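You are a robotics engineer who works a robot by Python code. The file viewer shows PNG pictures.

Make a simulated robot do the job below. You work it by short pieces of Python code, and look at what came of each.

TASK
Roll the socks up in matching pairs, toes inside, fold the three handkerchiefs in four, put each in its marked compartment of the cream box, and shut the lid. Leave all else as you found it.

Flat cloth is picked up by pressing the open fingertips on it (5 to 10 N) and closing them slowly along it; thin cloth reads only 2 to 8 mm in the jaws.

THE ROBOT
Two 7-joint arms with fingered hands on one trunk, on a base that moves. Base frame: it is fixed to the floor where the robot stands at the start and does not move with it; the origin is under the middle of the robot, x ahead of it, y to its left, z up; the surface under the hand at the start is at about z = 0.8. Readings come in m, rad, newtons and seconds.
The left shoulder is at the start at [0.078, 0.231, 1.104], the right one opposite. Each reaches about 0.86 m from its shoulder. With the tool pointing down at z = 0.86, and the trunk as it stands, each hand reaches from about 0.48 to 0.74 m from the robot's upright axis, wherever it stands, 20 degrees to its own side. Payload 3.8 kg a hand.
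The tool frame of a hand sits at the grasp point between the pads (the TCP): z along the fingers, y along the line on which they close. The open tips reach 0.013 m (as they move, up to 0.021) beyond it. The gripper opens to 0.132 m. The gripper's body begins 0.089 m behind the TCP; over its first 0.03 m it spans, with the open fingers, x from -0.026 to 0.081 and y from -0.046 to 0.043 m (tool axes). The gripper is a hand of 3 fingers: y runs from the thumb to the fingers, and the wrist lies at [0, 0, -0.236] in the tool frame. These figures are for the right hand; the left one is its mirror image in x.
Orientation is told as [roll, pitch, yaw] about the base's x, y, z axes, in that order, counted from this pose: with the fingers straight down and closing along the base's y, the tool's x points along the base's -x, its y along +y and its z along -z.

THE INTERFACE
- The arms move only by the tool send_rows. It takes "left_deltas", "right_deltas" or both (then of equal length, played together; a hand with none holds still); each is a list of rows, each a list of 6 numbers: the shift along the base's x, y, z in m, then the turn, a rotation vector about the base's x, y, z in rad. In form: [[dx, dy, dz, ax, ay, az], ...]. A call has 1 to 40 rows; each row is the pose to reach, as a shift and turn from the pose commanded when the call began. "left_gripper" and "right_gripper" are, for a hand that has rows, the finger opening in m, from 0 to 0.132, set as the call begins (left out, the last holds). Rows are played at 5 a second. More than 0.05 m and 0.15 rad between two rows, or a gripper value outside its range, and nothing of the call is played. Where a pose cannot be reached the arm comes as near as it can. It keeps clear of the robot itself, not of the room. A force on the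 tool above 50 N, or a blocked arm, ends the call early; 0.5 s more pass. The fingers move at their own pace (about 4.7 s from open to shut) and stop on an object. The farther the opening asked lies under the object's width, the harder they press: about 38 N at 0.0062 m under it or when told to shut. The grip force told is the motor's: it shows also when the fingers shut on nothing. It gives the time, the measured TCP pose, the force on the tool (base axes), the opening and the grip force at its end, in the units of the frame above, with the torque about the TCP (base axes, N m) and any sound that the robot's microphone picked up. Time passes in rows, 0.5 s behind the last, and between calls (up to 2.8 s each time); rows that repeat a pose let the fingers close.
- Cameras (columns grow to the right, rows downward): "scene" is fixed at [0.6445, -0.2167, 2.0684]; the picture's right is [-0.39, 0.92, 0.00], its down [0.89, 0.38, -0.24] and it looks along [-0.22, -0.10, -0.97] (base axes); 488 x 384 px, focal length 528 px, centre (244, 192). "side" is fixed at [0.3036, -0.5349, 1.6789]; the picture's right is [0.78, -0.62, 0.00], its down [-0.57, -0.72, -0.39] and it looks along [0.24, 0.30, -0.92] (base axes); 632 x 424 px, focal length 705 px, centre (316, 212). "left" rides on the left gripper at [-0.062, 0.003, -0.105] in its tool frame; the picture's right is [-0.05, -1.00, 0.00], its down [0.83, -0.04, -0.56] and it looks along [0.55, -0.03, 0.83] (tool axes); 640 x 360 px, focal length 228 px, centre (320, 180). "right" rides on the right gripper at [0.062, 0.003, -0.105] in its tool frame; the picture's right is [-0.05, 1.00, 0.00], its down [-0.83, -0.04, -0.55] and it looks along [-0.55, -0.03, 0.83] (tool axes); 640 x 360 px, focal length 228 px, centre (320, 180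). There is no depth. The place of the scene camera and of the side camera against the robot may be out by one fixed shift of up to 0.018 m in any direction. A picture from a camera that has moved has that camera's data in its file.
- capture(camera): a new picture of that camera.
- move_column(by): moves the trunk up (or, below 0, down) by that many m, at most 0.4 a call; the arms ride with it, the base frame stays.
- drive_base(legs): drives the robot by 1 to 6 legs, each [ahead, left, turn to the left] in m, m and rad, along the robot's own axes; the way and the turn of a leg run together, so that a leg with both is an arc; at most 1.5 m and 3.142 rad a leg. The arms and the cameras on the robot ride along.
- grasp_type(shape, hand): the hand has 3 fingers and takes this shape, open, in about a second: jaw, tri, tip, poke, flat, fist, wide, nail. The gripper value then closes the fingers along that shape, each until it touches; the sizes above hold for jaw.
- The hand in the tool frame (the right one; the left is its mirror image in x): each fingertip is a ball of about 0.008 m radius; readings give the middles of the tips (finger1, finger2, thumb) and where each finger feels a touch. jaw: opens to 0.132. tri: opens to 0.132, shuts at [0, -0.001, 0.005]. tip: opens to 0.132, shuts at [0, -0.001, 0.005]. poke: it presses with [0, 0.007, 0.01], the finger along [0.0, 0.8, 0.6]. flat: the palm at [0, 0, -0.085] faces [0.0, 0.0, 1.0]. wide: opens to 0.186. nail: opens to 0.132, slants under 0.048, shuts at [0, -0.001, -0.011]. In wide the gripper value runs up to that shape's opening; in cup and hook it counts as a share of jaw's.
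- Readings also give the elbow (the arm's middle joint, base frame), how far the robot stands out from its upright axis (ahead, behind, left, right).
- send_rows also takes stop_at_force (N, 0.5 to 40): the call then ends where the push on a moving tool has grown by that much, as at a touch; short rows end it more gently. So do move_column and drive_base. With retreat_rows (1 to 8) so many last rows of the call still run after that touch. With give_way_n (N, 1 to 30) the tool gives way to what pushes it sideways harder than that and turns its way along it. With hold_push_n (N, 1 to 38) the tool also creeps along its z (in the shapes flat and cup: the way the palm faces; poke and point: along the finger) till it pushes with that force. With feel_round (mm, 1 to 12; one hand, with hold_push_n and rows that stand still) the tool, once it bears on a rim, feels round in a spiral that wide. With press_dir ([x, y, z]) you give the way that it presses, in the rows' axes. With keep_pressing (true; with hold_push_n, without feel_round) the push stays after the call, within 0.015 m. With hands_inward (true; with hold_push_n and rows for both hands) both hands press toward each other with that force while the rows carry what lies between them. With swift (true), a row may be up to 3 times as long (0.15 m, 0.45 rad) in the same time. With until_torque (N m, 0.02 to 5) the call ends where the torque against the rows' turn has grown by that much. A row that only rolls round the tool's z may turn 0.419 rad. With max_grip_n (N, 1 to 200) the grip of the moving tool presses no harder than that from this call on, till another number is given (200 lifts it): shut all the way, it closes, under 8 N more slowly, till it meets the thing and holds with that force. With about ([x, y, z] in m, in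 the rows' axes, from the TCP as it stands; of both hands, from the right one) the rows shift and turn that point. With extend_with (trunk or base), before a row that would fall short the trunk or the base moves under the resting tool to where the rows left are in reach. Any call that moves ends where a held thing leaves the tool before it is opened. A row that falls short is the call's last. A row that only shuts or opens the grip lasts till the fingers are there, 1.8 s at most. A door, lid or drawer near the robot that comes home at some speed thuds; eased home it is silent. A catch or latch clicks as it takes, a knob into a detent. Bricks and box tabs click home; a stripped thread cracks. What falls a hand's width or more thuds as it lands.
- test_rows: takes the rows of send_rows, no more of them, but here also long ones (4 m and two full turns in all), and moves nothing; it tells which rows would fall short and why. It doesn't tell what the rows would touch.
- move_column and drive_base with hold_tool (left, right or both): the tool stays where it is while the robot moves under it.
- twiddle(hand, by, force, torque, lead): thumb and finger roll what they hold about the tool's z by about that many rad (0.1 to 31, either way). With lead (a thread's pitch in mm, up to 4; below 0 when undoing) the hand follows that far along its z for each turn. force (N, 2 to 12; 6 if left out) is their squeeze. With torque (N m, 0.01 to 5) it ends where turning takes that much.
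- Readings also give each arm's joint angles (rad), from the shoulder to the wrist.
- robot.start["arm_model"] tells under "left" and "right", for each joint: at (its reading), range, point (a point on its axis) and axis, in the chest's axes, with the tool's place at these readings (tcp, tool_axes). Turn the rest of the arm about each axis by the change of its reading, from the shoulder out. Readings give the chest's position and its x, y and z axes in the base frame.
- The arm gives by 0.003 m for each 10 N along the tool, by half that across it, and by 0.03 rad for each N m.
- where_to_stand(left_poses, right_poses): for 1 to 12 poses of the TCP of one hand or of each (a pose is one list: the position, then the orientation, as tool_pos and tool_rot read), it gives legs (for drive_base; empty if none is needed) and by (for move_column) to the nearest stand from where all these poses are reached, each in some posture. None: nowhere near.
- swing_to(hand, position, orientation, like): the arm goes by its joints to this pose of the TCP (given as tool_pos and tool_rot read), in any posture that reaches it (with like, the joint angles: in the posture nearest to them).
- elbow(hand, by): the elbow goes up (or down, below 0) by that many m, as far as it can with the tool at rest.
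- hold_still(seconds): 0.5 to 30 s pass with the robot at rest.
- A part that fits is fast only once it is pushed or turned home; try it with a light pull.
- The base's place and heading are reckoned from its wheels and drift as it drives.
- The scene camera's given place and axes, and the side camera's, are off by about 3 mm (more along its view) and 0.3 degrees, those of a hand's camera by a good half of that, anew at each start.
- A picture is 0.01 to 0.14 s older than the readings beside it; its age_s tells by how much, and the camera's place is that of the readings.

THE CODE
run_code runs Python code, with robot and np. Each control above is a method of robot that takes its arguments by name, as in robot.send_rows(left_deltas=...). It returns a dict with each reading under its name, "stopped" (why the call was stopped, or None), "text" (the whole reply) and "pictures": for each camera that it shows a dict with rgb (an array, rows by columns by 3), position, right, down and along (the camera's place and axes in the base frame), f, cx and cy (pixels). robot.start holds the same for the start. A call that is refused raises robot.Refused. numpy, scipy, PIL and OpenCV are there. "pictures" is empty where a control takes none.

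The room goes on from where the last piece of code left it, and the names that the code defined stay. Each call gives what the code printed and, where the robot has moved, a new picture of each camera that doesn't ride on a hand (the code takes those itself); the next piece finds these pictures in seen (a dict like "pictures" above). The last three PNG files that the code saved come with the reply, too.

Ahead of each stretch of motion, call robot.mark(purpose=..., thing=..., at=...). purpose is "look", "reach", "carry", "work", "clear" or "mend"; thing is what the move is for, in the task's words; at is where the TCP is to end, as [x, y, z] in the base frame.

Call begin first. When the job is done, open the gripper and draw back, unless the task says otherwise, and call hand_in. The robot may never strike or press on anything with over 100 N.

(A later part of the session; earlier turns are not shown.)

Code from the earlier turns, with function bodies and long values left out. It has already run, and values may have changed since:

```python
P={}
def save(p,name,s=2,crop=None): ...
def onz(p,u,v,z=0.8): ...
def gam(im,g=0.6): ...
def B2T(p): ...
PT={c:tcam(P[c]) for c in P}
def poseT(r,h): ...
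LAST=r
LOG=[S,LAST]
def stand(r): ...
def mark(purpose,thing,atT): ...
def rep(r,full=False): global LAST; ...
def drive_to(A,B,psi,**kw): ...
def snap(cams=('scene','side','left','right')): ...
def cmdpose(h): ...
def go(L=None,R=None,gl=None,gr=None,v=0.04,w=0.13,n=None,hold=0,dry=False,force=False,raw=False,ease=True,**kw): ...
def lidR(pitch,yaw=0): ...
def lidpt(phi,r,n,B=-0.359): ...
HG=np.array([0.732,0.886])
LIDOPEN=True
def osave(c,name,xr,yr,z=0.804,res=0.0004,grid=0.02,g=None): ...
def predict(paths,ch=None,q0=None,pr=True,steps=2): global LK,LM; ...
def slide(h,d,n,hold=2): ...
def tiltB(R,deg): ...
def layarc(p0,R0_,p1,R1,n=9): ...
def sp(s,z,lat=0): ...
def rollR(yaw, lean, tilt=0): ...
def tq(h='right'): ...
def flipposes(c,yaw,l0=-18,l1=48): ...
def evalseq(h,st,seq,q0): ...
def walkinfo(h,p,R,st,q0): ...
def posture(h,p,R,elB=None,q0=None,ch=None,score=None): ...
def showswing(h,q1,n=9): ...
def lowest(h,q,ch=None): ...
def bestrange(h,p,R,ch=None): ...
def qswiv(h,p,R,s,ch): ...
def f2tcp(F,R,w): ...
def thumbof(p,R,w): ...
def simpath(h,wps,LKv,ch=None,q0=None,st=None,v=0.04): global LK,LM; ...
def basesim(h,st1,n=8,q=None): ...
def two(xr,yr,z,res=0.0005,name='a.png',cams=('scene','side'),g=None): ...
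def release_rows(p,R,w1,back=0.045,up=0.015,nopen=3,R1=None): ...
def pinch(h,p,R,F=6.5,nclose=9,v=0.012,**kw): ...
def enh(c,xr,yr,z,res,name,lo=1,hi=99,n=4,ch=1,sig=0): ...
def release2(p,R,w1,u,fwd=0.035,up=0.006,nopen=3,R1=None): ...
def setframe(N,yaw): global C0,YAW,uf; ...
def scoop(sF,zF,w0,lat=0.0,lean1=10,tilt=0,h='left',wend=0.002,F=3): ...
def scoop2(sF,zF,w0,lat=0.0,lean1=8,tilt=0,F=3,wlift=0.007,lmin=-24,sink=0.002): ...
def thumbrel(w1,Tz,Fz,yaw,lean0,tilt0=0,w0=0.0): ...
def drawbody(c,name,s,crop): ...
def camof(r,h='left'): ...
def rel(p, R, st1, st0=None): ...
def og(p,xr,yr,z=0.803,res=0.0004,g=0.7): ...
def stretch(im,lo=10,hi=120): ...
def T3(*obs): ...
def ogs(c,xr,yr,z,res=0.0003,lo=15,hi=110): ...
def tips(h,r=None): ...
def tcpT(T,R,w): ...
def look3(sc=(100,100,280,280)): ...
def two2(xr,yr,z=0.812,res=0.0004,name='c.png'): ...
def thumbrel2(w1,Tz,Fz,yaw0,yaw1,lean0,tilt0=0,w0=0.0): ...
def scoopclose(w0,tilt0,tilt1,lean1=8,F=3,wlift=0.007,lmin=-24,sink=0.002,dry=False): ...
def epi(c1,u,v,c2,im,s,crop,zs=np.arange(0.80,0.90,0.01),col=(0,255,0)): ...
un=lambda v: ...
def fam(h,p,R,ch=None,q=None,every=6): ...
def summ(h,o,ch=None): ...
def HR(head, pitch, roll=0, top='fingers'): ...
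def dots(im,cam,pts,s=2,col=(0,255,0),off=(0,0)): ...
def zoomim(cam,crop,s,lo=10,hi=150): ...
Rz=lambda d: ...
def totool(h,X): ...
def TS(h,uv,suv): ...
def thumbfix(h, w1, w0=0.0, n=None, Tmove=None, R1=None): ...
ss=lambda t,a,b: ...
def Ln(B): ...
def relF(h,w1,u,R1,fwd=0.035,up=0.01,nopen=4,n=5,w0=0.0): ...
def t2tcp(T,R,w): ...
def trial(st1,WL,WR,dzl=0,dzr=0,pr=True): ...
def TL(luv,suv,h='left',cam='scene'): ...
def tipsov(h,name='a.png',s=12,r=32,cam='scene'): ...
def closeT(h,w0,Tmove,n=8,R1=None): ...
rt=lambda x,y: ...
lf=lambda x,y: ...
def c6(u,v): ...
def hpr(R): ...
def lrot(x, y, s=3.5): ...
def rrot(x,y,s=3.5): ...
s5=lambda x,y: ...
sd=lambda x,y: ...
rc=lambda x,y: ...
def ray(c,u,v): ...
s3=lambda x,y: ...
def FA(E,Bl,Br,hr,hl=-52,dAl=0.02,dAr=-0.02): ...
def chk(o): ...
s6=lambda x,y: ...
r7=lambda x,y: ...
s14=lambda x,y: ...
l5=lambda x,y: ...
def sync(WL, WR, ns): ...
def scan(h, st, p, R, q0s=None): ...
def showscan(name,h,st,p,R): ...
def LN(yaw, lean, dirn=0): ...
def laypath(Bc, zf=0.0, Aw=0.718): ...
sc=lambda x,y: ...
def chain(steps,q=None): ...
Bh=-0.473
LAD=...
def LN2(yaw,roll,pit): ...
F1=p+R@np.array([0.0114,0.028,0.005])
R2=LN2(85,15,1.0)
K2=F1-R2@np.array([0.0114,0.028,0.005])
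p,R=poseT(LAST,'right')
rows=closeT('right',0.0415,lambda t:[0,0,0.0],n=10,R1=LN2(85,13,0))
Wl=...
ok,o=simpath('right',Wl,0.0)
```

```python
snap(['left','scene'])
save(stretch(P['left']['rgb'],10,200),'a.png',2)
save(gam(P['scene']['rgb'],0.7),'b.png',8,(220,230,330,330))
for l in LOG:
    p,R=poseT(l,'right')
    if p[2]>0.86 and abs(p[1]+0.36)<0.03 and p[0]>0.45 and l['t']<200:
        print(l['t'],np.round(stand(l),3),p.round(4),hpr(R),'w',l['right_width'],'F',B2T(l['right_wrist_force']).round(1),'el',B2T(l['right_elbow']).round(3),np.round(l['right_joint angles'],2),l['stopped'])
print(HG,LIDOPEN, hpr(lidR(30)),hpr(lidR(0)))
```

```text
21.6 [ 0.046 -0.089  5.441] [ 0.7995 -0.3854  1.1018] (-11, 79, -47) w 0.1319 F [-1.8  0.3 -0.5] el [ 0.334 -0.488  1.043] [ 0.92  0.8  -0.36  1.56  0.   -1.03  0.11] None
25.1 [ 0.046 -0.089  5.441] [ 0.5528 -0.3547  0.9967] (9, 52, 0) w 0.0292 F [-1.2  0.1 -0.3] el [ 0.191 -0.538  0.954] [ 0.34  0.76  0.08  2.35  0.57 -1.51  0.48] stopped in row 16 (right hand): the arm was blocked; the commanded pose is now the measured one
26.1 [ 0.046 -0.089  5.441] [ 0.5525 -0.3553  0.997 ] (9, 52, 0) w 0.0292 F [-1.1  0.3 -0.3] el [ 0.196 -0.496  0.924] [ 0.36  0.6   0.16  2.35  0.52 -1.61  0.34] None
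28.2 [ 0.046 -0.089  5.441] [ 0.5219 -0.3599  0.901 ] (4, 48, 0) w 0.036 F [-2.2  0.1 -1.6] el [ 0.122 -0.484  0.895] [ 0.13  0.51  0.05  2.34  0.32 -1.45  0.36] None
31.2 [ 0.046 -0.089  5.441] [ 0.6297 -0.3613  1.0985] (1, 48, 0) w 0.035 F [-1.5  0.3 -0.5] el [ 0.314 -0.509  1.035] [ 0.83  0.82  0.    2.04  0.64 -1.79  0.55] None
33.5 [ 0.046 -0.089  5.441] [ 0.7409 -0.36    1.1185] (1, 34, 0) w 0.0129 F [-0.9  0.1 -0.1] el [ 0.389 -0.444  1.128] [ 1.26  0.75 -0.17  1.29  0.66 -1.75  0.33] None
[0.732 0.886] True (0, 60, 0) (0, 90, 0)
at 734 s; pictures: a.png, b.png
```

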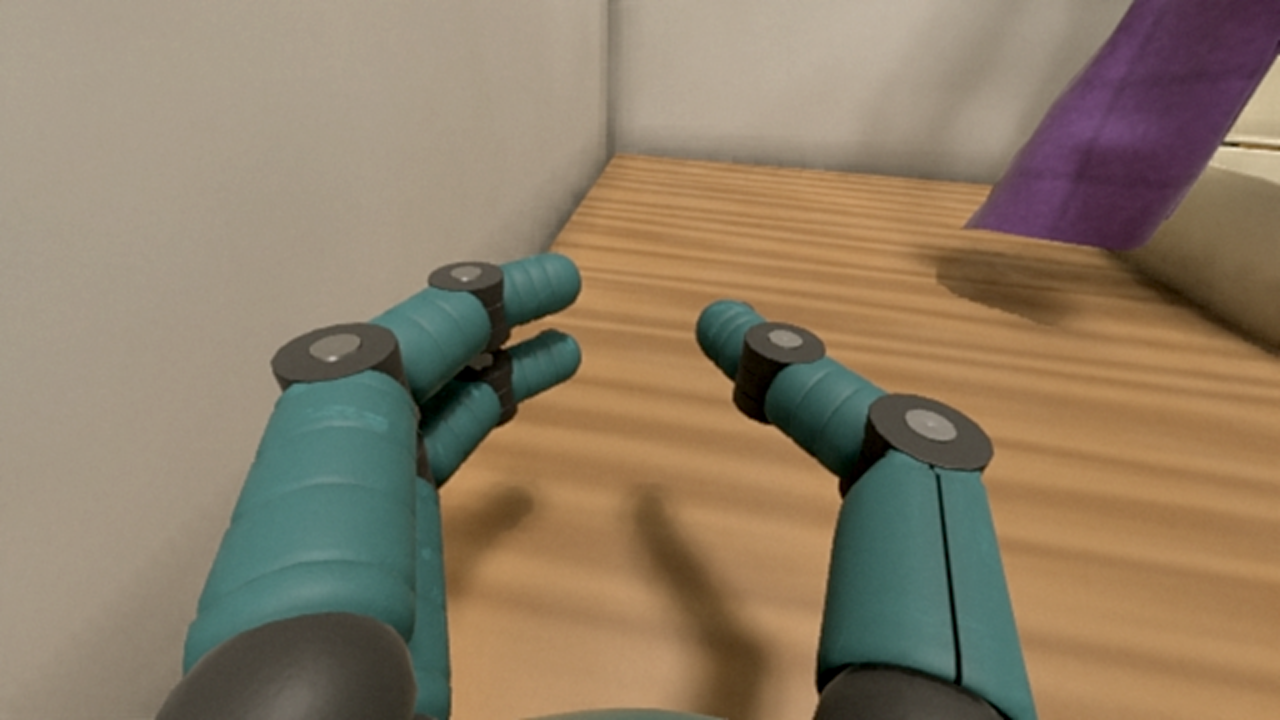

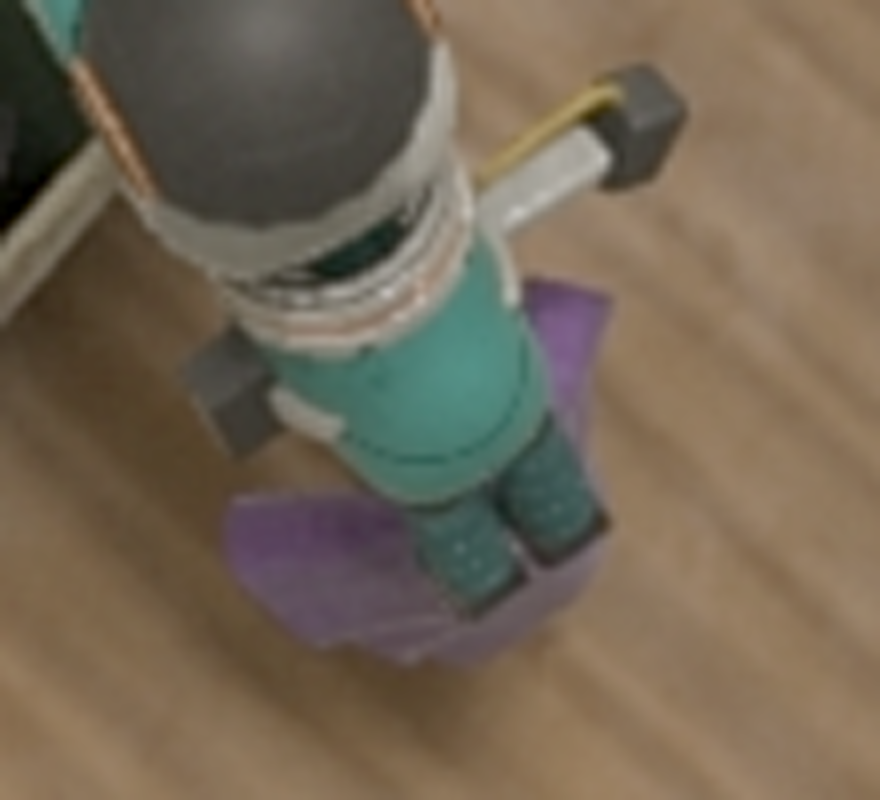

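```python
save(gam(P['scene']['rgb'],0.8),'a.png',14,(35,215,100,275))
Wc=[(np.array([0.54,-0.08,1.04]),LN2(58,0,35)),(np.array([0.585,-0.30,1.055]),LN2(18,0,40)),(np.array([0.615,-0.45,1.05]),LN2(2,0,38)),(np.array([0.625,Bh,1.03]),HR(0,36))]
def lidW(phis,ps,r=0.22,n=-0.008,w=0.01):
    return [(t2tcp(lidpt(f,r,n,-0.358),HR(0,p_),w),HR(0,p_)) for f,p_ in zip(phis,ps)]
Wlid0=[(np.array([0.60,-0.46,0.93]),HR(0,25)),(np.array([0.65,-0.40,1.09]),HR(0,48)),(np.array([0.74,-0.36,1.16]),HR(0,48))]+lidW([101],[42],0.2,-0.015,0.03)
Wlid1=lidW([92,84,70,55,40,25,10,0],[38,36,39,44,49,53,56,57])
for st in [(0.0,-0.085,5.6),(0.02,-0.085,5.6),(0.02,-0.075,3)]:
  for dz in (-0.07,-0.10):
    print('=== ',st,dz)
    chain([('carry',st,Wc,dz),('lad',st,LAD,0),('lid0',st,Wlid0,0),('lid1',st,Wlid1,0)])
```

```text
LK 0.0 sw0 23 True err 0.0001 elB -0.457..-0.393 sw 26 q2min 0.40 q4 1.08..2.30 q6 -1.89..-1.22 q7 0.15..0.37 qend [ 0.12  0.4   0.03  2.23  0.13 -1.22  0.35] wallR 0.078 row 7/11 sph 5
===  (0.0, -0.085, 5.6) -0.1
carry LK 1.0 sw0 16 False err 0.0002 elB -0.533..-0.265 sw 40 q2min 0.12 q4 1.53..1.95 q6 -1.96..-1.65 q7 -0.36..0.36 qend [ 0.76  0.92  0.08  1.64  0.77 -1.65  0.27] wallR 0.002 row 14/15 sph 5
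carry LK 0.0 sw0 16 True err 0.0001 elB -0.463..-0.254 sw 16 q2min 0.07 q4 1.53..1.95 q6 -1.99..-1.84 q7 -0.40..0.07 qend [ 0.83  0.63  0.35  1.64  0.45 -1.84  0.01] wallR 0.072 row 14/15 sph 5
lad LK 1.0 sw0 16 True err 0.0002 elB -0.465..-0.452 sw 23 q2min 0.56 q4 1.33..1.61 q6 -1.79..-1.48 q7 -0.03..0.02 qend [ 0.72  0.58  0.21  1.33  0.44 -1.78 -0.02] wallR 0.070 row 0/8 sph 5
lad LK 0.0 sw0 16 True err 0.0002 elB -0.460..-0.446 sw 20 q2min 0.53 q4 1.33..1.61 q6 -1.80..-1.49 q7 -0.05..-0.00 qend [ 0.73  0.55  0.25  1.33  0.4  -1.8  -0.04] wallR 0.075 row 0/8 sph 5
lid0 LK 1.0 sw0 20 True err 0.0001 elB -0.466..-0.389 sw 23 q2min 0.56 q4 1.03..1.77 q6 -1.83..-1.49 q7 -0.02..0.23 qend [ 1.31  0.58  0.01  1.03  0.37 -1.49  0.14] wallR 0.069 row 4/13 sph 5
lid0 LK 0.0 sw0 20 True err 0.0001 elB -0.452..-0.373 sw 15 q2min 0.51 q4 1.03..1.77 q6 -1.85..-1.51 q7 -0.03..0.13 qend [ 1.32  0.51  0.13  1.03  0.26 -1.51  0.08] wallR 0.079 row 0/13 sph 3
lid1 LK 1.0 sw0 15 True err 0.0001 elB -0.459..-0.375 sw 26 q2min 0.40 q4 1.08..2.30 q6 -1.92..-1.22 q7 0.08..0.37 qend [ 0.12  0.4   0.03  2.23  0.13 -1.22  0.36] wallR 0.076 row 7/11 sph 5
lid1 LK 0.0 sw0 15 True err 0.0001 elB -0.416..-0.375 sw 16 q2min 0.25 q4 1.08..2.30 q6 -1.93..-1.24 q7 0.08..0.22 qend [ 0.13  0.25  0.11  2.23  0.12 -1.24  0.18] wallR 0.119 row 6/11 sph 5
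===  (0.02, -0.085, 5.6) -0.07
carry LK 1.0 sw0 31 False err 0.0002 elB -0.550..-0.304 sw 44 q2min 0.27 q4 1.55..2.03 q6 -1.84..-1.65 q7 -0.23..0.43 qend [ 0.7   0.97  0.08  1.72  0.83 -1.65  0.33] wallR -0.015 row 13/15 sph 5
carry LK 0.0 sw0 31 True err 0.0002 elB -0.494..-0.295 sw 25 q2min 0.24 q4 1.55..2.03 q6 -1.96..-1.83 q7 -0.25..0.21 qend [ 0.75  0.73  0.29  1.72  0.59 -1.83  0.13] wallR 0.041 row 14/15 sph 5
lad LK 1.0 sw0 25 True err 0.0002 elB -0.497..-0.482 sw 32 q2min 0.65 q4 1.43..1.69 q6 -1.78..-1.47 q7 0.08..0.14 qend [ 0.65  0.67  0.12  1.43  0.58 -1.78  0.09] wallR 0.038 row 0/8 sph 5
lad LK 0.0 sw0 25 True err 0.0002 elB -0.492..-0.475 sw 29 q2min 0.63 q4 1.43..1.70 q6 -1.79..-1.48 q7 0.06..0.12 qend [ 0.65  0.64  0.15  1.43  0.54 -1.79  0.07] wallR 0.043 row 0/8 sph 5
lid0 LK 1.0 sw0 29 True err 0.0001 elB -0.500..-0.415 sw 30 q2min 0.65 q4 1.17..1.85 q6 -1.80..-1.54 q7 0.09..0.35 qend [ 1.25  0.65 -0.09  1.17  0.49 -1.54  0.24] wallR 0.035 row 4/13 sph 5
lid0 LK 0.0 sw0 29 True err 0.0001 elB -0.484..-0.398 sw 23 q2min 0.58 q4 1.17..1.85 q6 -1.84..-1.57 q7 0.08..0.25 qend [ 1.25  0.58  0.02  1.17  0.38 -1.57  0.17] wallR 0.051 row 2/13 sph 5
lid1 LK 1.0 sw0 23 False err 0.0001 elB -0.511..-0.401 sw 39 q2min 0.58 q4 1.21..2.37 q6 -1.91..-1.20 q7 0.18..0.57 qend [ 0.07  0.58 -0.08  2.29  0.12 -1.2   0.57] wallR 0.024 row 7/11 sph 5
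lid1 LK 0.0 sw0 23 True err 0.0001 elB -0.458..-0.401 sw 26 q2min 0.39 q4 1.21..2.37 q6 -1.94..-1.22 q7 0.18..0.38 qend [ 0.07  0.39  0.03  2.29  0.12 -1.22  0.34] wallR 0.077 row 7/11 sph 5
===  (0.02, -0.085, 5.6) -0.1
carry LK 1.0 sw0 16 False err 0.0002 elB -0.549..-0.265 sw 44 q2min 0.12 q4 1.55..2.03 q6 -1.96..-1.65 q7 -0.35..0.42 qend [ 0.7   0.97  0.08  1.72  0.83 -1.65  0.33] wallR -0.014 row 14/15 sph 5
carry LK 0.0 sw0 16 True err 0.0002 elB -0.485..-0.257 sw 22 q2min 0.08 q4 1.55..2.03 q6 -1.99..-1.85 q7 -0.38..0.17 qend [ 0.76  0.69  0.32  1.72  0.55 -1.85  0.09] wallR 0.050 row 14/15 sph 5
lad LK 1.0 sw0 22 True err 0.0002 elB -0.489..-0.475 sw 30 q2min 0.62 q4 1.43..1.70 q6 -1.79..-1.49 q7 0.05..0.11 qend [ 0.65  0.64  0.15  1.43  0.55 -1.79  0.07] wallR 0.046 row 0/8 sph 5
lad LK 0.0 sw0 22 True err 0.0002 elB -0.483..-0.467 sw 26 q2min 0.59 q4 1.43..1.70 q6 -1.81..-1.50 q7 0.02..0.08 qend [ 0.66  0.61  0.19  1.43  0.5  -1.81  0.04] wallR 0.052 row 0/8 sph 5
lid0 LK 1.0 sw0 26 True err 0.0001 elB -0.495..-0.413 sw 29 q2min 0.63 q4 1.17..1.85 q6 -1.82..-1.54 q7 0.07..0.34 qend [ 1.25  0.64 -0.07  1.17  0.47 -1.54  0.23] wallR 0.040 row 4/13 sph 5
lid0 LK 0.0 sw0 26 True err 0.0001 elB -0.474..-0.392 sw 20 q2min 0.56 q4 1.17..1.85 q6 -1.86..-1.58 q7 0.05..0.22 qend [ 1.25  0.56  0.06  1.17  0.35 -1.58  0.15] wallR 0.061 row 2/13 sph 5
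lid1 LK 1.0 sw0 20 True err 0.0001 elB -0.502..-0.395 sw 36 q2min 0.55 q4 1.21..2.37 q6 -1.93..-1.20 q7 0.16..0.54 qend [ 0.07  0.55 -0.06  2.29  0.12 -1.2   0.53] wallR 0.033 row 7/11 sph 5
lid1 LK 0.0 sw0 20 True err 0.0001 elB -0.445..-0.395 sw 23 q2min 0.34 q4 1.21..2.37 q6 -1.96..-1.23 q7 0.16..0.33 qend [ 0.07  0.34  0.06  2.29  0.12 -1.23  0.29] wallR 0.090 row 7/11 sph 5
===  (0.02, -0.075, 3) -0.07
carry LK 1.0 sw0 31 False err 0.0001 elB -0.536..-0.308 sw 42 q2min 0.27 q4 1.55..1.99 q6 -1.83..-1.64 q7 -0.23..0.38 qend [ 0.77  0.93  0.05  1.66  0.81 -1.64  0.28] wallR -0.001 row 13/15 sph 5
carry LK 0.0 sw0 31 True err 0.0001 elB -0.487..-0.299 sw 25 q2min 0.23 q4 1.55..1.99 q6 -1.94..-1.80 q7 -0.26..0.18 qend [ 0.8   0.71  0.25  1.67  0.59 -1.8   0.1 ] wallR 0.048 row 14/15 sph 5
lad LK 1.0 sw0 25 True err 0.0002 elB -0.487..-0.471 sw 30 q2min 0.63 q4 1.36..1.64 q6 -1.76..-1.45 q7 0.04..0.10 qend [ 0.71  0.64  0.09  1.36  0.56 -1.76  0.05] wallR 0.048 row 0/8 sph 5
lad LK 0.0 sw0 25 True err 0.0002 elB -0.484..-0.467 sw 29 q2min 0.62 q4 1.36..1.64 q6 -1.76..-1.46 q7 0.03..0.09 qend [ 0.71  0.63  0.11  1.36  0.54 -1.76  0.04] wallR 0.051 row 0/8 sph 5
lid0 LK 1.0 sw0 29 True err 0.0001 elB -0.486..-0.400 sw 28 q2min 0.60 q4 1.09..1.80 q6 -1.79..-1.51 q7 0.06..0.30 qend [ 1.3   0.6  -0.07  1.09  0.46 -1.51  0.19] wallR 0.049 row 3/13 sph 5
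lid0 LK 0.0 sw0 29 True err 0.0001 elB -0.476..-0.390 sw 23 q2min 0.55 q4 1.09..1.80 q6 -1.81..-1.52 q7 0.06..0.23 qend [ 1.3   0.55  0.    1.09  0.39 -1.52  0.15] wallR 0.059 row 2/13 sph 5
lid1 LK 1.0 sw0 23 True err 0.0001 elB -0.492..-0.393 sw 36 q2min 0.54 q4 1.14..2.33 q6 -1.89..-1.19 q7 0.16..0.50 qend [ 0.11  0.54 -0.07  2.26  0.15 -1.19  0.49] wallR 0.043 row 7/11 sph 5
lid1 LK 0.0 sw0 23 True err 0.0001 elB -0.450..-0.393 sw 25 q2min 0.38 q4 1.14..2.33 q6 -1.91..-1.21 q7 0.16..0.35 qend [ 0.11  0.38  0.02  2.26  0.15 -1.21  0.31] wallR 0.085 row 7/11 sph 5
===  (0.02, -0.075, 3) -0.1
carry LK 1.0 sw0 16 False err 0.0001 elB -0.535..-0.269 sw 42 q2min 0.11 q4 1.55..1.99 q6 -1.96..-1.65 q7 -0.36..0.37 qend [ 0.77  0.92  0.05  1.66  0.81 -1.65  0.28] wallR 0.000 row 13/15 sph 5
carry LK 0.0 sw0 16 True err 0.0001 elB -0.472..-0.260 sw 20 q2min 0.08 q4 1.55..1.99 q6 -1.99..-1.83 q7 -0.39..0.11 qend [ 0.82  0.65  0.3   1.67  0.52 -1.83  0.04] wallR 0.063 row 14/15 sph 5
lad LK 1.0 sw0 20 True err 0.0002 elB -0.474..-0.459 sw 27 q2min 0.58 q4 1.36..1.64 q6 -1.78..-1.47 q7 -0.00..0.05 qend [ 0.71  0.6   0.14  1.36  0.51 -1.78  0.01] wallR 0.061 row 0/8 sph 5
lad LK 0.0 sw0 20 True err 0.0002 elB -0.469..-0.453 sw 24 q2min 0.56 q4 1.36..1.64 q6 -1.79..-1.48 q7 -0.02..0.03 qend [ 0.72  0.57  0.18  1.36  0.47 -1.79 -0.01] wallR 0.066 row 0/8 sph 5
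lid0 LK 1.0 sw0 24 True err 0.0001 elB -0.476..-0.396 sw 26 q2min 0.58 q4 1.09..1.80 q6 -1.81..-1.51 q7 0.01..0.27 qend [ 1.3   0.58 -0.05  1.09  0.43 -1.51  0.17] wallR 0.059 row 4/13 sph 5
lid0 LK 0.0 sw0 24 True err 0.0001 elB -0.461..-0.380 sw 18 q2min 0.52 q4 1.09..1.80 q6 -1.84..-1.54 q7 0.00..0.17 qend [ 1.3   0.52  0.07  1.09  0.32 -1.54  0.11] wallR 0.074 row 2/13 sph 5
lid1 LK 1.0 sw0 18 True err 0.0001 elB -0.476..-0.383 sw 31 q2min 0.48 q4 1.14..2.33 q6 -1.92..-1.20 q7 0.12..0.44 qend [ 0.11  0.48 -0.03  2.26  0.15 -1.2   0.42] wallR 0.059 row 7/11 sph 5
lid1 LK 0.0 sw0 18 True err 0.0001 elB -0.428..-0.383 sw 20 q2min 0.30 q4 1.14..2.33 q6 -1.94..-1.23 q7 0.12..0.27 qend [ 0.11  0.3   0.07  2.26  0.15 -1.23  0.22] wallR 0.107 row 6/11 sph 5
at 734 s; pictures: a.png
```

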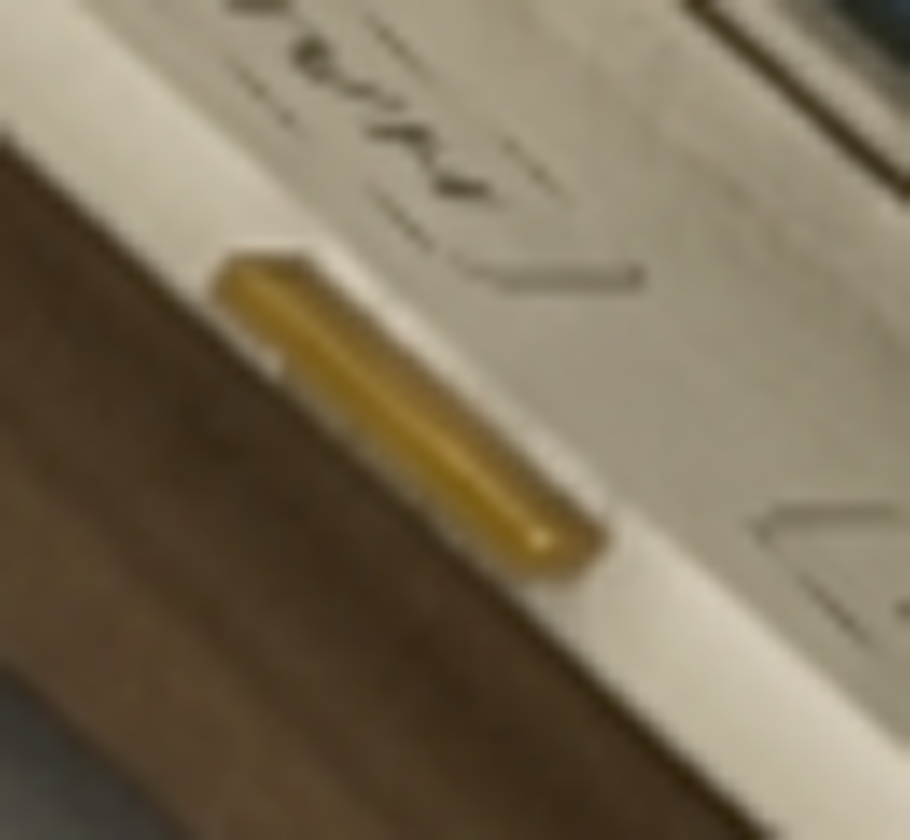

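```python
Wc=[(np.array([0.535,-0.07,1.035]),LN2(60,0,42)),(np.array([0.585,-0.28,1.055]),LN2(20,0,55)),(np.array([0.615,-0.44,1.05]),LN2(2,0,52)),(np.array([0.63,Bh,1.025]),HR(0,45))]
LAD=[(np.array([0.645,Bh,0.995]),HR(0,42)),(np.array([0.68,Bh,0.968]),HR(0,43)),(np.array([0.675,Bh,0.948]),HR(0,41)),(np.array([0.638,Bh,0.922]),HR(0,36)),(np.array([0.61,Bh,0.89]),HR(0,26)),(np.array([0.597,Bh,0.866]),HR(0,19)),(np.array([0.59,Bh,0.846]),HR(0,13))]
for st in [(0.0,-0.085,5.0)]:
  for dz in (-0.07,-0.09,-0.11):
    print('=== ',st,dz)
    chain([('carry',st,Wc,dz),('lad',st,LAD,0),('lid0',st,Wlid0,0),('lid1',st,Wlid1,0)])
```

```text
===  (0.0, -0.085, 5.0) -0.07
carry LK 1.0 sw0 31 True err 0.0002 elB -0.503..-0.306 sw 28 q2min 0.27 q4 1.54..2.09 q6 -1.82..-1.57 q7 -0.25..0.21 qend [ 0.69  0.73  0.24  1.73  0.59 -1.59  0.16] wallR 0.032 row 15/16 sph 5
carry LK 0.0 sw0 31 True err 0.0002 elB -0.481..-0.297 sw 22 q2min 0.23 q4 1.54..2.09 q6 -1.85..-1.62 q7 -0.27..0.12 qend [ 0.71  0.65  0.31  1.73  0.51 -1.64  0.08] wallR 0.054 row 15/16 sph 5
lad LK 1.0 sw0 22 True err 0.0002 elB -0.478..-0.463 sw 26 q2min 0.60 q4 1.32..1.68 q6 -1.76..-1.44 q7 0.01..0.06 qend [ 0.73  0.61  0.15  1.32  0.49 -1.76  0.02] wallR 0.057 row 0/8 sph 5
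lad LK 0.0 sw0 22 True err 0.0002 elB -0.478..-0.463 sw 26 q2min 0.60 q4 1.32..1.68 q6 -1.76..-1.44 q7 0.01..0.06 qend [ 0.73  0.61  0.15  1.32  0.49 -1.76  0.02] wallR 0.057 row 0/8 sph 5
lid0 LK 1.0 sw0 26 True err 0.0001 elB -0.479..-0.393 sw 25 q2min 0.59 q4 1.01..1.76 q6 -1.79..-1.48 q7 0.04..0.26 qend [ 1.33  0.59 -0.03  1.01  0.41 -1.48  0.16] wallR 0.056 row 3/13 sph 5
lid0 LK 0.0 sw0 26 True err 0.0001 elB -0.471..-0.383 sw 20 q2min 0.55 q4 1.01..1.76 q6 -1.81..-1.49 q7 0.03..0.20 qend [ 1.33  0.55  0.04  1.01  0.34 -1.49  0.12] wallR 0.064 row 2/13 sph 5
lid1 LK 1.0 sw0 20 True err 0.0001 elB -0.480..-0.386 sw 32 q2min 0.48 q4 1.06..2.29 q6 -1.89..-1.21 q7 0.13..0.45 qend [ 0.14  0.48 -0.03  2.22  0.13 -1.21  0.45] wallR 0.055 row 7/11 sph 5
lid1 LK 0.0 sw0 20 True err 0.0001 elB -0.444..-0.386 sw 23 q2min 0.35 q4 1.06..2.29 q6 -1.90..-1.22 q7 0.13..0.32 qend [ 0.14  0.35  0.05  2.22  0.13 -1.22  0.29] wallR 0.091 row 7/11 sph 5
===  (0.0, -0.085, 5.0) -0.09
carry LK 1.0 sw0 16 True err 0.0002 elB -0.482..-0.268 sw 22 q2min 0.11 q4 1.54..2.09 q6 -1.94..-1.62 q7 -0.37..0.12 qend [ 0.71  0.65  0.31  1.73  0.51 -1.64  0.08] wallR 0.053 row 15/16 sph 5
carry LK 0.0 sw0 16 True err 0.0002 elB -0.425..-0.254 sw 5 q2min 0.06 q4 1.54..2.09 q6 -1.98..-1.72 q7 -0.42..-0.11 qend [ 0.79  0.45  0.49  1.74  0.31 -1.73 -0.13] wallR 0.077 row 15/16 sph 3
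lad LK 1.0 sw0 5 True err 0.0002 elB -0.424..-0.415 sw 11 q2min 0.42 q4 1.32..1.69 q6 -1.82..-1.51 q7 -0.17..-0.14 qend [ 0.77  0.46  0.36  1.32  0.25 -1.82 -0.14] wallR 0.077 row 4/8 sph 3
lad LK 0.0 sw0 5 True err 0.0002 elB -0.423..-0.415 sw 10 q2min 0.42 q4 1.32..1.69 q6 -1.83..-1.51 q7 -0.17..-0.14 qend [ 0.77  0.45  0.37  1.32  0.23 -1.83 -0.15] wallR 0.077 row 4/8 sph 3
lid0 LK 1.0 sw0 10 True err 0.0001 elB -0.430..-0.373 sw 15 q2min 0.45 q4 1.01..1.76 q6 -1.87..-1.50 q7 -0.14..0.13 qend [ 1.33  0.5   0.12  1.01  0.26 -1.5   0.08] wallR 0.079 row 0/13 sph 3
lid0 LK 0.0 sw0 10 True err 0.0001 elB -0.421..-0.353 sw 5 q2min 0.41 q4 1.01..1.76 q6 -1.89..-1.52 q7 -0.15..0.01 qend [ 1.34  0.43  0.26  1.01  0.12 -1.52 -0.01] wallR 0.079 row 0/13 sph 3
lid1 LK 1.0 sw0 5 True err 0.0002 elB -0.397..-0.354 sw 12 q2min 0.19 q4 1.06..2.29 q6 -1.95..-1.25 q7 -0.00..0.15 qend [ 0.15  0.19  0.14  2.23  0.11 -1.25  0.11] wallR 0.138 row 7/11 sph 5
lid1 LK 0.0 sw0 5 True err 0.0002 elB -0.370..-0.351 sw 5 q2min 0.08 q4 1.06..2.29 q6 -1.96..-1.26 q7 -0.01..0.06 qend [ 0.17  0.08  0.21  2.23  0.1  -1.26 -0.01] wallR 0.165 row 5/11 sph 5
===  (0.0, -0.085, 5.0) -0.11
carry LK 1.0 sw0 16 True err 0.0002 elB -0.482..-0.267 sw 22 q2min 0.11 q4 1.54..2.09 q6 -1.94..-1.62 q7 -0.37..0.12 qend [ 0.71  0.65  0.31  1.73  0.51 -1.64  0.08] wallR 0.053 row 15/16 sph 5
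carry LK 0.0 sw0 16 True err 0.0002 elB -0.423..-0.253 sw 5 q2min 0.05 q4 1.54..2.09 q6 -1.98..-1.72 q7 -0.42..-0.12 qend [ 0.79  0.45  0.49  1.74  0.31 -1.73 -0.14] wallR 0.077 row 15/16 sph 3
lad LK 1.0 sw0 5 True err 0.0002 elB -0.423..-0.413 sw 11 q2min 0.41 q4 1.32..1.69 q6 -1.82..-1.51 q7 -0.18..-0.14 qend [ 0.77  0.45  0.37  1.32  0.24 -1.82 -0.15] wallR 0.077 row 4/8 sph 3
lad LK 0.0 sw0 5 True err 0.0002 elB -0.422..-0.413 sw 10 q2min 0.41 q4 1.32..1.69 q6 -1.83..-1.51 q7 -0.18..-0.14 qend [ 0.77  0.44  0.38  1.32  0.23 -1.83 -0.16] wallR 0.077 row 4/8 sph 3
lid0 LK 1.0 sw0 10 True err 0.0001 elB -0.429..-0.372 sw 14 q2min 0.45 q4 1.01..1.76 q6 -1.87..-1.50 q7 -0.14..0.12 qend [ 1.33  0.5   0.13  1.01  0.26 -1.5   0.07] wallR 0.079 row 0/13 sph 3
lid0 LK 0.0 sw0 10 True err 0.0001 elB -0.420..-0.352 sw 5 q2min 0.40 q4 1.01..1.76 q6 -1.89..-1.52 q7 -0.15..0.01 qend [ 1.34  0.43  0.27  1.01  0.12 -1.52 -0.01] wallR 0.079 row 0/13 sph 3
lid1 LK 1.0 sw0 5 True err 0.0002 elB -0.394..-0.353 sw 11 q2min 0.18 q4 1.06..2.29 q6 -1.96..-1.25 q7 -0.00..0.14 qend [ 0.15  0.18  0.15  2.23  0.11 -1.25  0.1 ] wallR 0.141 row 7/11 sph 5
lid1 LK 0.0 sw0 5 True err 0.0002 elB -0.368..-0.349 sw 4 q2min 0.07 q4 1.06..2.29 q6 -1.96..-1.26 q7 -0.02..0.05 qend [ 0.17  0.07  0.21  2.23  0.1  -1.26 -0.02] wallR 0.167 row 5/11 sph 5
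at 734 s; pictures: none, as the robot has not moved
```

```python
mark('carry','purple handkerchief',[0.59,-0.473,0.846])
r=drive_to(0.0,-0.085,5.0)
r=robot.elbow(hand='right',by=-0.085);rep(r)
print(tips('right'),'sw',lowest('right',np.array(LAST['right_joint angles'])))
snap(['right','left','side'])
save(stretch(P['right']['rgb'],5,170),'a.png',2)
save(stretch(P['left']['rgb'],10,200),'c.png',2)
go(R=Wc,v=0.035,dry=True);
```

```text
t 735.2 stand [-1.000e-03 -8.900e-02  4.753e+00] stopped: None
  L p [0.2772 0.2413 0.8855] z [ 0.99  0.11 -0.05] y [-0.11  0.99  0.01] w 0.0320 gf 0.1 F [ 0.7 -0.8  1.3] el [-0.249  0.179  0.949] q [-0.7   0.2  -0.04  2.33  0.31  0.03  1.45]
  R p [ 0.5193 -0.0146  0.9907] z [ 0.11  0.39 -0.92] y [0.23 0.89 0.4 ] w 0.0000 gf 6.4 F [-0.6  0.1 -0.5] el [ 0.362 -0.354  1.108] q [ 1.35  0.51 -0.77  1.49  1.28 -1.53 -0.13]
   > stops so far: 2
t 736.7 stand [-2.000e-03 -8.900e-02  4.753e+00] stopped: None
  L p [0.2778 0.2409 0.8851] z [ 0.99  0.11 -0.05] y [-0.11  0.99  0.01] w 0.0320 gf 0.0 F [ 0.7 -0.7  1.2] el [-0.25   0.178  0.949] q [-0.7   0.2  -0.04  2.33  0.31  0.03  1.45]
  R p [ 0.5202 -0.0146  0.9896] z [ 0.11  0.39 -0.92] y [0.23 0.89 0.4 ] w 0.0000 gf 7.1 F [-0.5 -0.  -0.6] el [ 0.324 -0.272  1.025] q [ 1.15  0.13 -0.25  1.48  0.76 -1.93 -0.38]
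   > stops so far: 2
['right_fingertips: [[0.0123, 0.0071, 0.0063], [-0.0122, 0.004, 0.0063], [0.0, -0.0063, 0.0054]]'] sw 23.18353317526597
 pred right 17 rows; err 0.000 wallL 0.380 wallR 0.077 back 0.301 table 0.068 box 0.131 atlim [] el [ 0.259 -0.452  0.974] q [ 0.75  0.54  0.4   1.74  0.4  -1.69 -0.03]
   alt right elbow B range -0.492 -0.29 end [ 0.244 -0.492  0.989] ok True
at 738 s; pictures: scene, side, a.png, c.png
```

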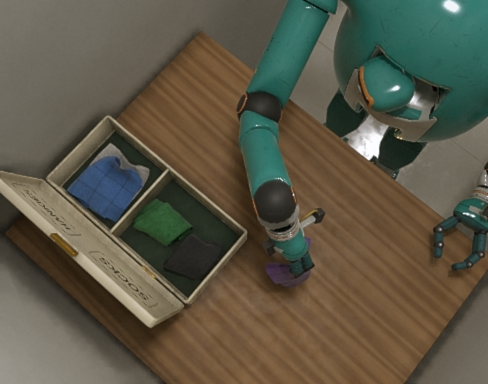

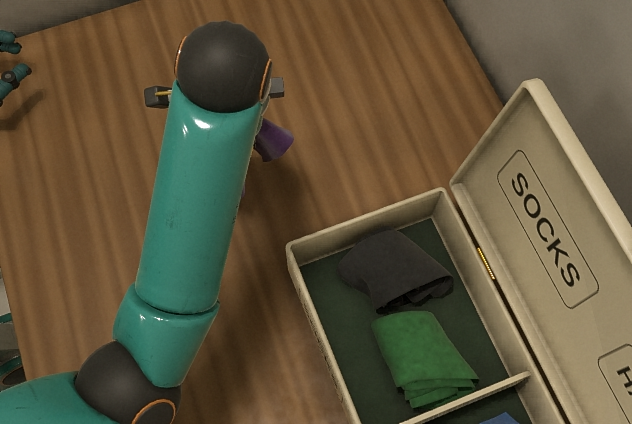

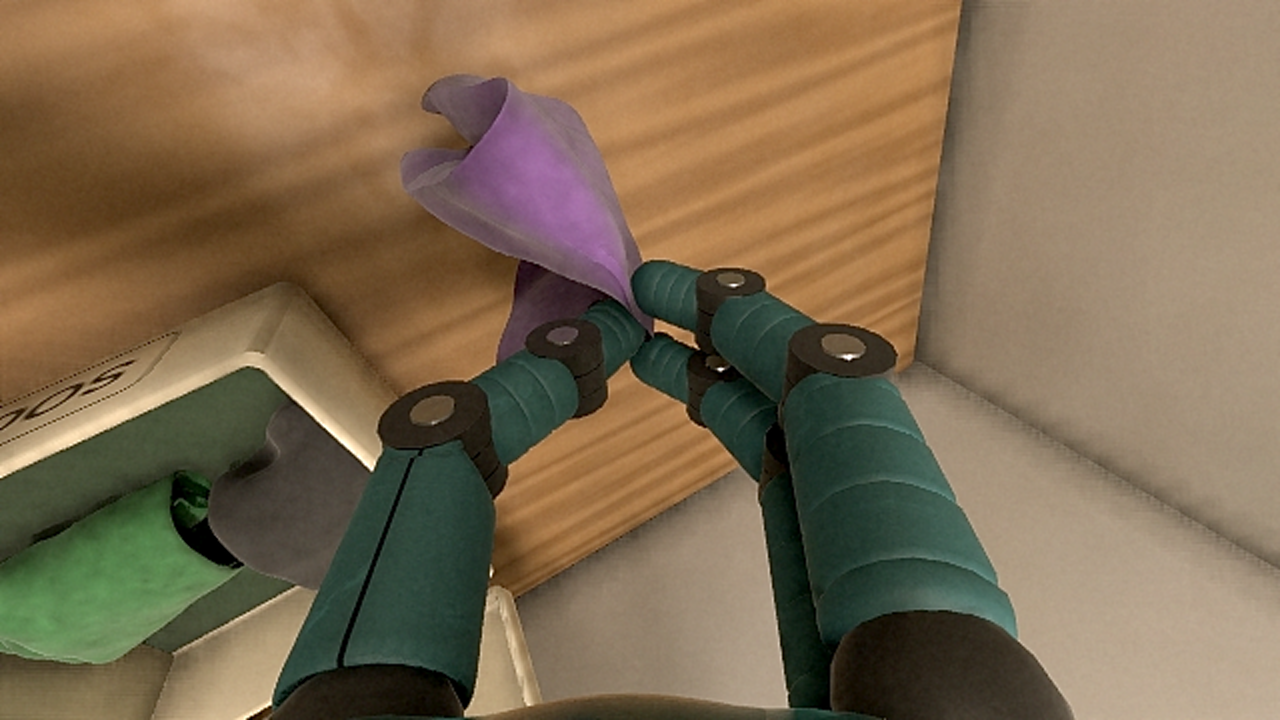

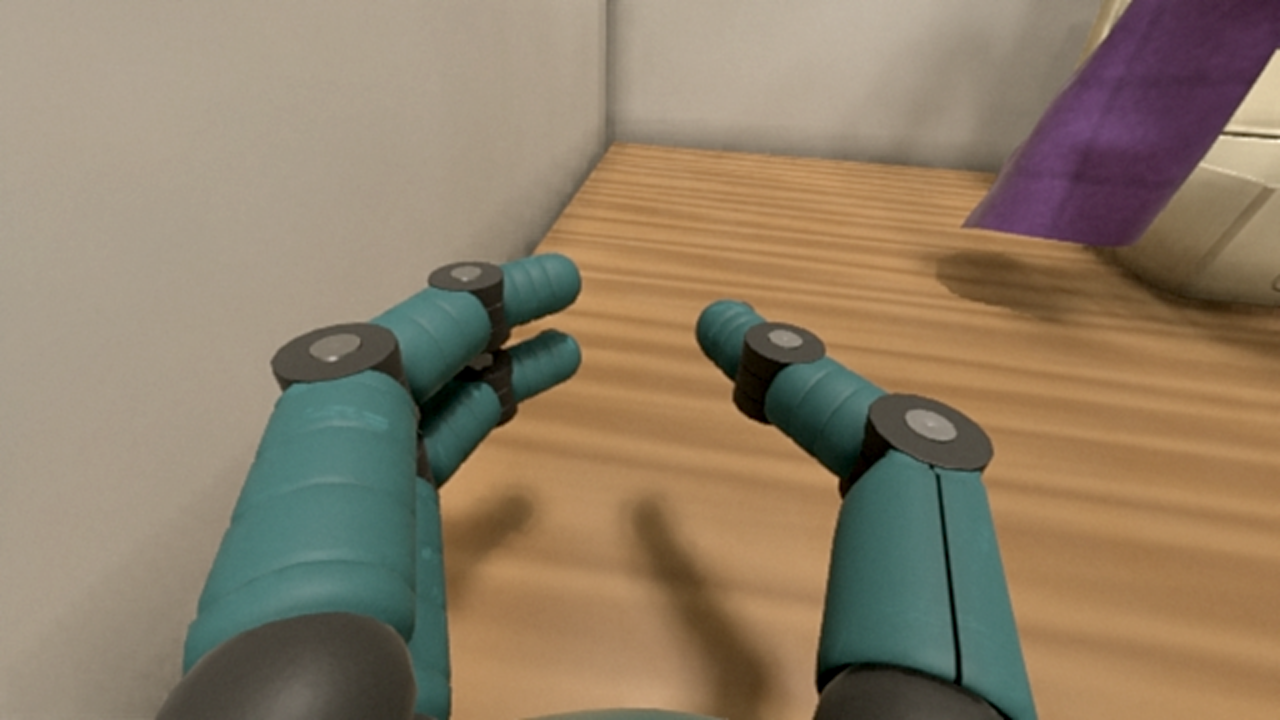

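```python
Wc=[(np.array([0.535,-0.06,1.045]),LN2(62,0,42)),(np.array([0.585,-0.27,1.064]),LN2(22,0,55)),(np.array([0.615,-0.44,1.06]),LN2(2,0,53)),(np.array([0.63,Bh,1.03]),HR(0,46))]
r=go(R=Wc,v=0.03,w=0.11)
print(tips('right'),'sw',lowest('right',np.array(LAST['right_joint angles'])))
snap(['right','scene','side'])
save(stretch(P['right']['rgb'],5,170),'a.png',2)
save(gam(P['scene']['rgb'],0.7),'b.png',6,(30,100,180,250))
```

```text
pred right 20 rows; err 0.000 wallL 0.377 wallR 0.077 back 0.302 table 0.072 box 0.132 atlim [] el [ 0.259 -0.452  0.974] q [ 0.75  0.53  0.41  1.75  0.4  -1.69 -0.03]
   alt right elbow B range -0.495 -0.288 end [ 0.243 -0.495  0.989] ok True
t 742.7 stand [-2.000e-03 -8.900e-02  4.753e+00] stopped: None
  L p [0.2777 0.241  0.8851] z [ 0.99  0.11 -0.05] y [-0.11  0.99  0.01] w 0.0320 gf 0.0 F [ 0.7 -0.6  1.1] el [-0.25   0.178  0.949] q [-0.7   0.2  -0.04  2.33  0.31  0.03  1.45]
  R p [ 0.63   -0.4737  1.0297] z [ 0.72 -0.   -0.69] y [0.69 0.01 0.72] w 0.0000 gf 6.8 F [-1.9  0.1 -0.5] el [ 0.244 -0.493  0.988] q [ 0.7   0.68  0.29  1.75  0.54 -1.61  0.11]
   > right joints allow a turn about the tool's z of: [4.712, -3.665]
   > stops so far: 2
['right_fingertips: [[0.0123, 0.0071, 0.0063], [-0.0122, 0.004, 0.0063], [0.0, -0.0063, 0.0054]]'] sw 24.41307562229307
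at 743 s; pictures: scene, side, a.png, b.png
```

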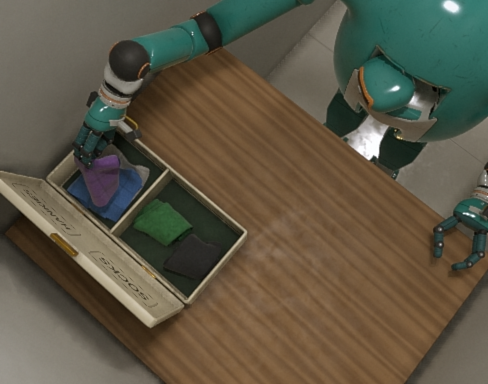

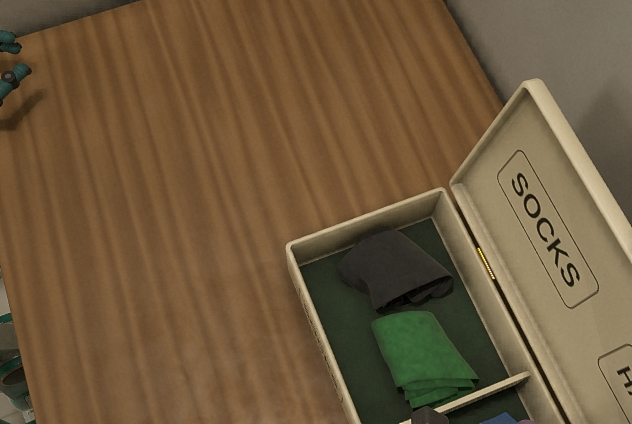

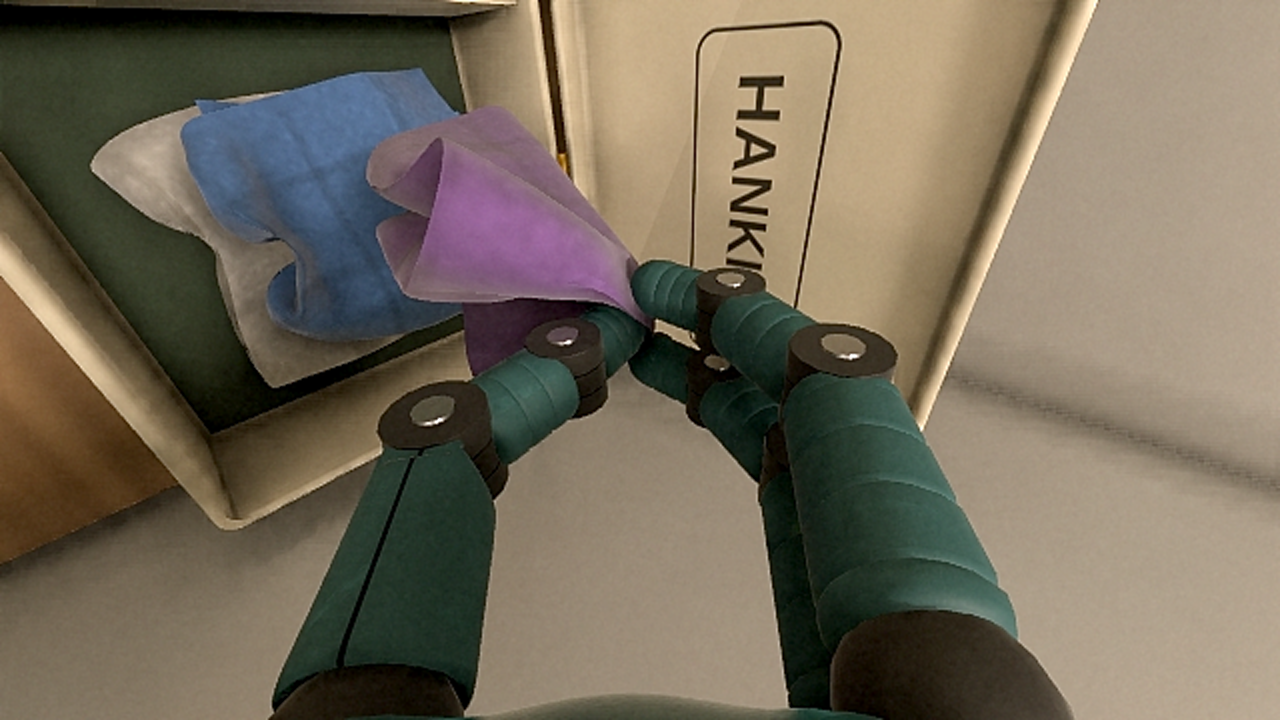

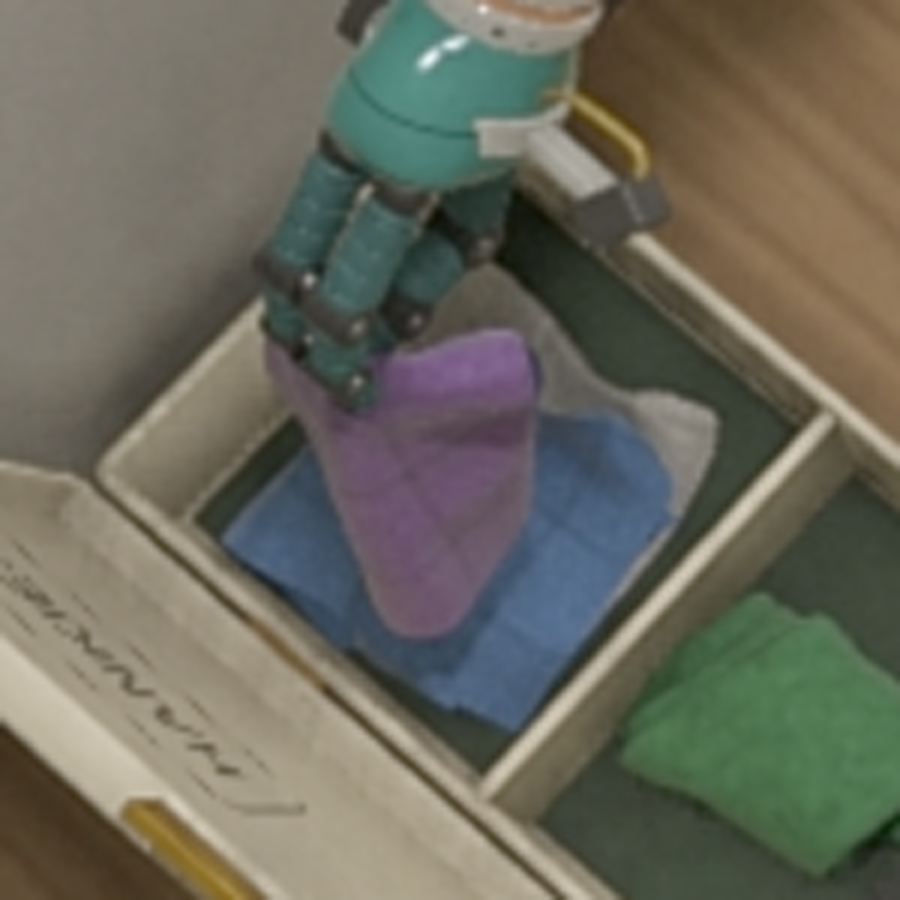

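```python
for nm,c,px,zs in [('bulge','right',(495/2,107/2),(0.89,0.90)),('far','right',(520/2,122/2),(0.89,0.9)),('spine1 bottom','right',(368/2,170/2),(0.89,0.90)),('spine2 bottom','right',(378/2,230/2),(0.89,0.90)),('crest corner','right',(410/2,297/2),(0.99,1.0,1.01)),('crest corner2','right',(442/2,139/2),(0.97,0.99,1.01)),('right side','right',(470/2,372/2),(0.89,0.93,0.97)),
 ('bottom tip','scene',(30+425/6,100+638/6),(0.89,0.9)),('spine bottom','scene',(30+525/6,100+530/6),(0.89,0.9)),('crest corner','scene',(30+520/6,100+335/6),(0.99,1.0,1.01)),('right crest','scene',(30+268/6,100+345/6),(0.97,0.99,1.01))]:
    print(nm,c,[np.round(onz(PT[c],px[0],px[1],z),3).tolist() for z in zs])
save(gam(P['right']['rgb'],0.6),'a.png',5,(160,30,360,210))
```

```text
bulge right [[0.682, -0.429, 0.89], [0.676, -0.429, 0.9]]
far right [[0.693, -0.437, 0.89], [0.687, -0.436, 0.9]]
spine1 bottom right [[0.619, -0.446, 0.89], [0.616, -0.444, 0.9]]
spine2 bottom right [[0.615, -0.469, 0.89], [0.612, -0.466, 0.9]]
crest corner right [[0.589, -0.46, 0.99], [0.586, -0.456, 1.0], [0.583, -0.451, 1.01]]
crest corner2 right [[0.617, -0.429, 0.97], [0.608, -0.426, 0.99], [0.599, -0.424, 1.01]]
right side right [[0.634, -0.553, 0.89], [0.62, -0.527, 0.93], [0.605, -0.501, 0.97]]
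bottom tip scene [[0.692, -0.437, 0.89], [0.692, -0.434, 0.9]]
spine bottom scene [[0.637, -0.437, 0.89], [0.637, -0.434, 0.9]]
crest corner scene [[0.589, -0.453, 0.99], [0.59, -0.449, 1.0], [0.591, -0.445, 1.01]]
right crest scene [[0.649, -0.528, 0.97], [0.65, -0.519, 0.99], [0.65, -0.51, 1.01]]
at 743 s; pictures: a.png
```

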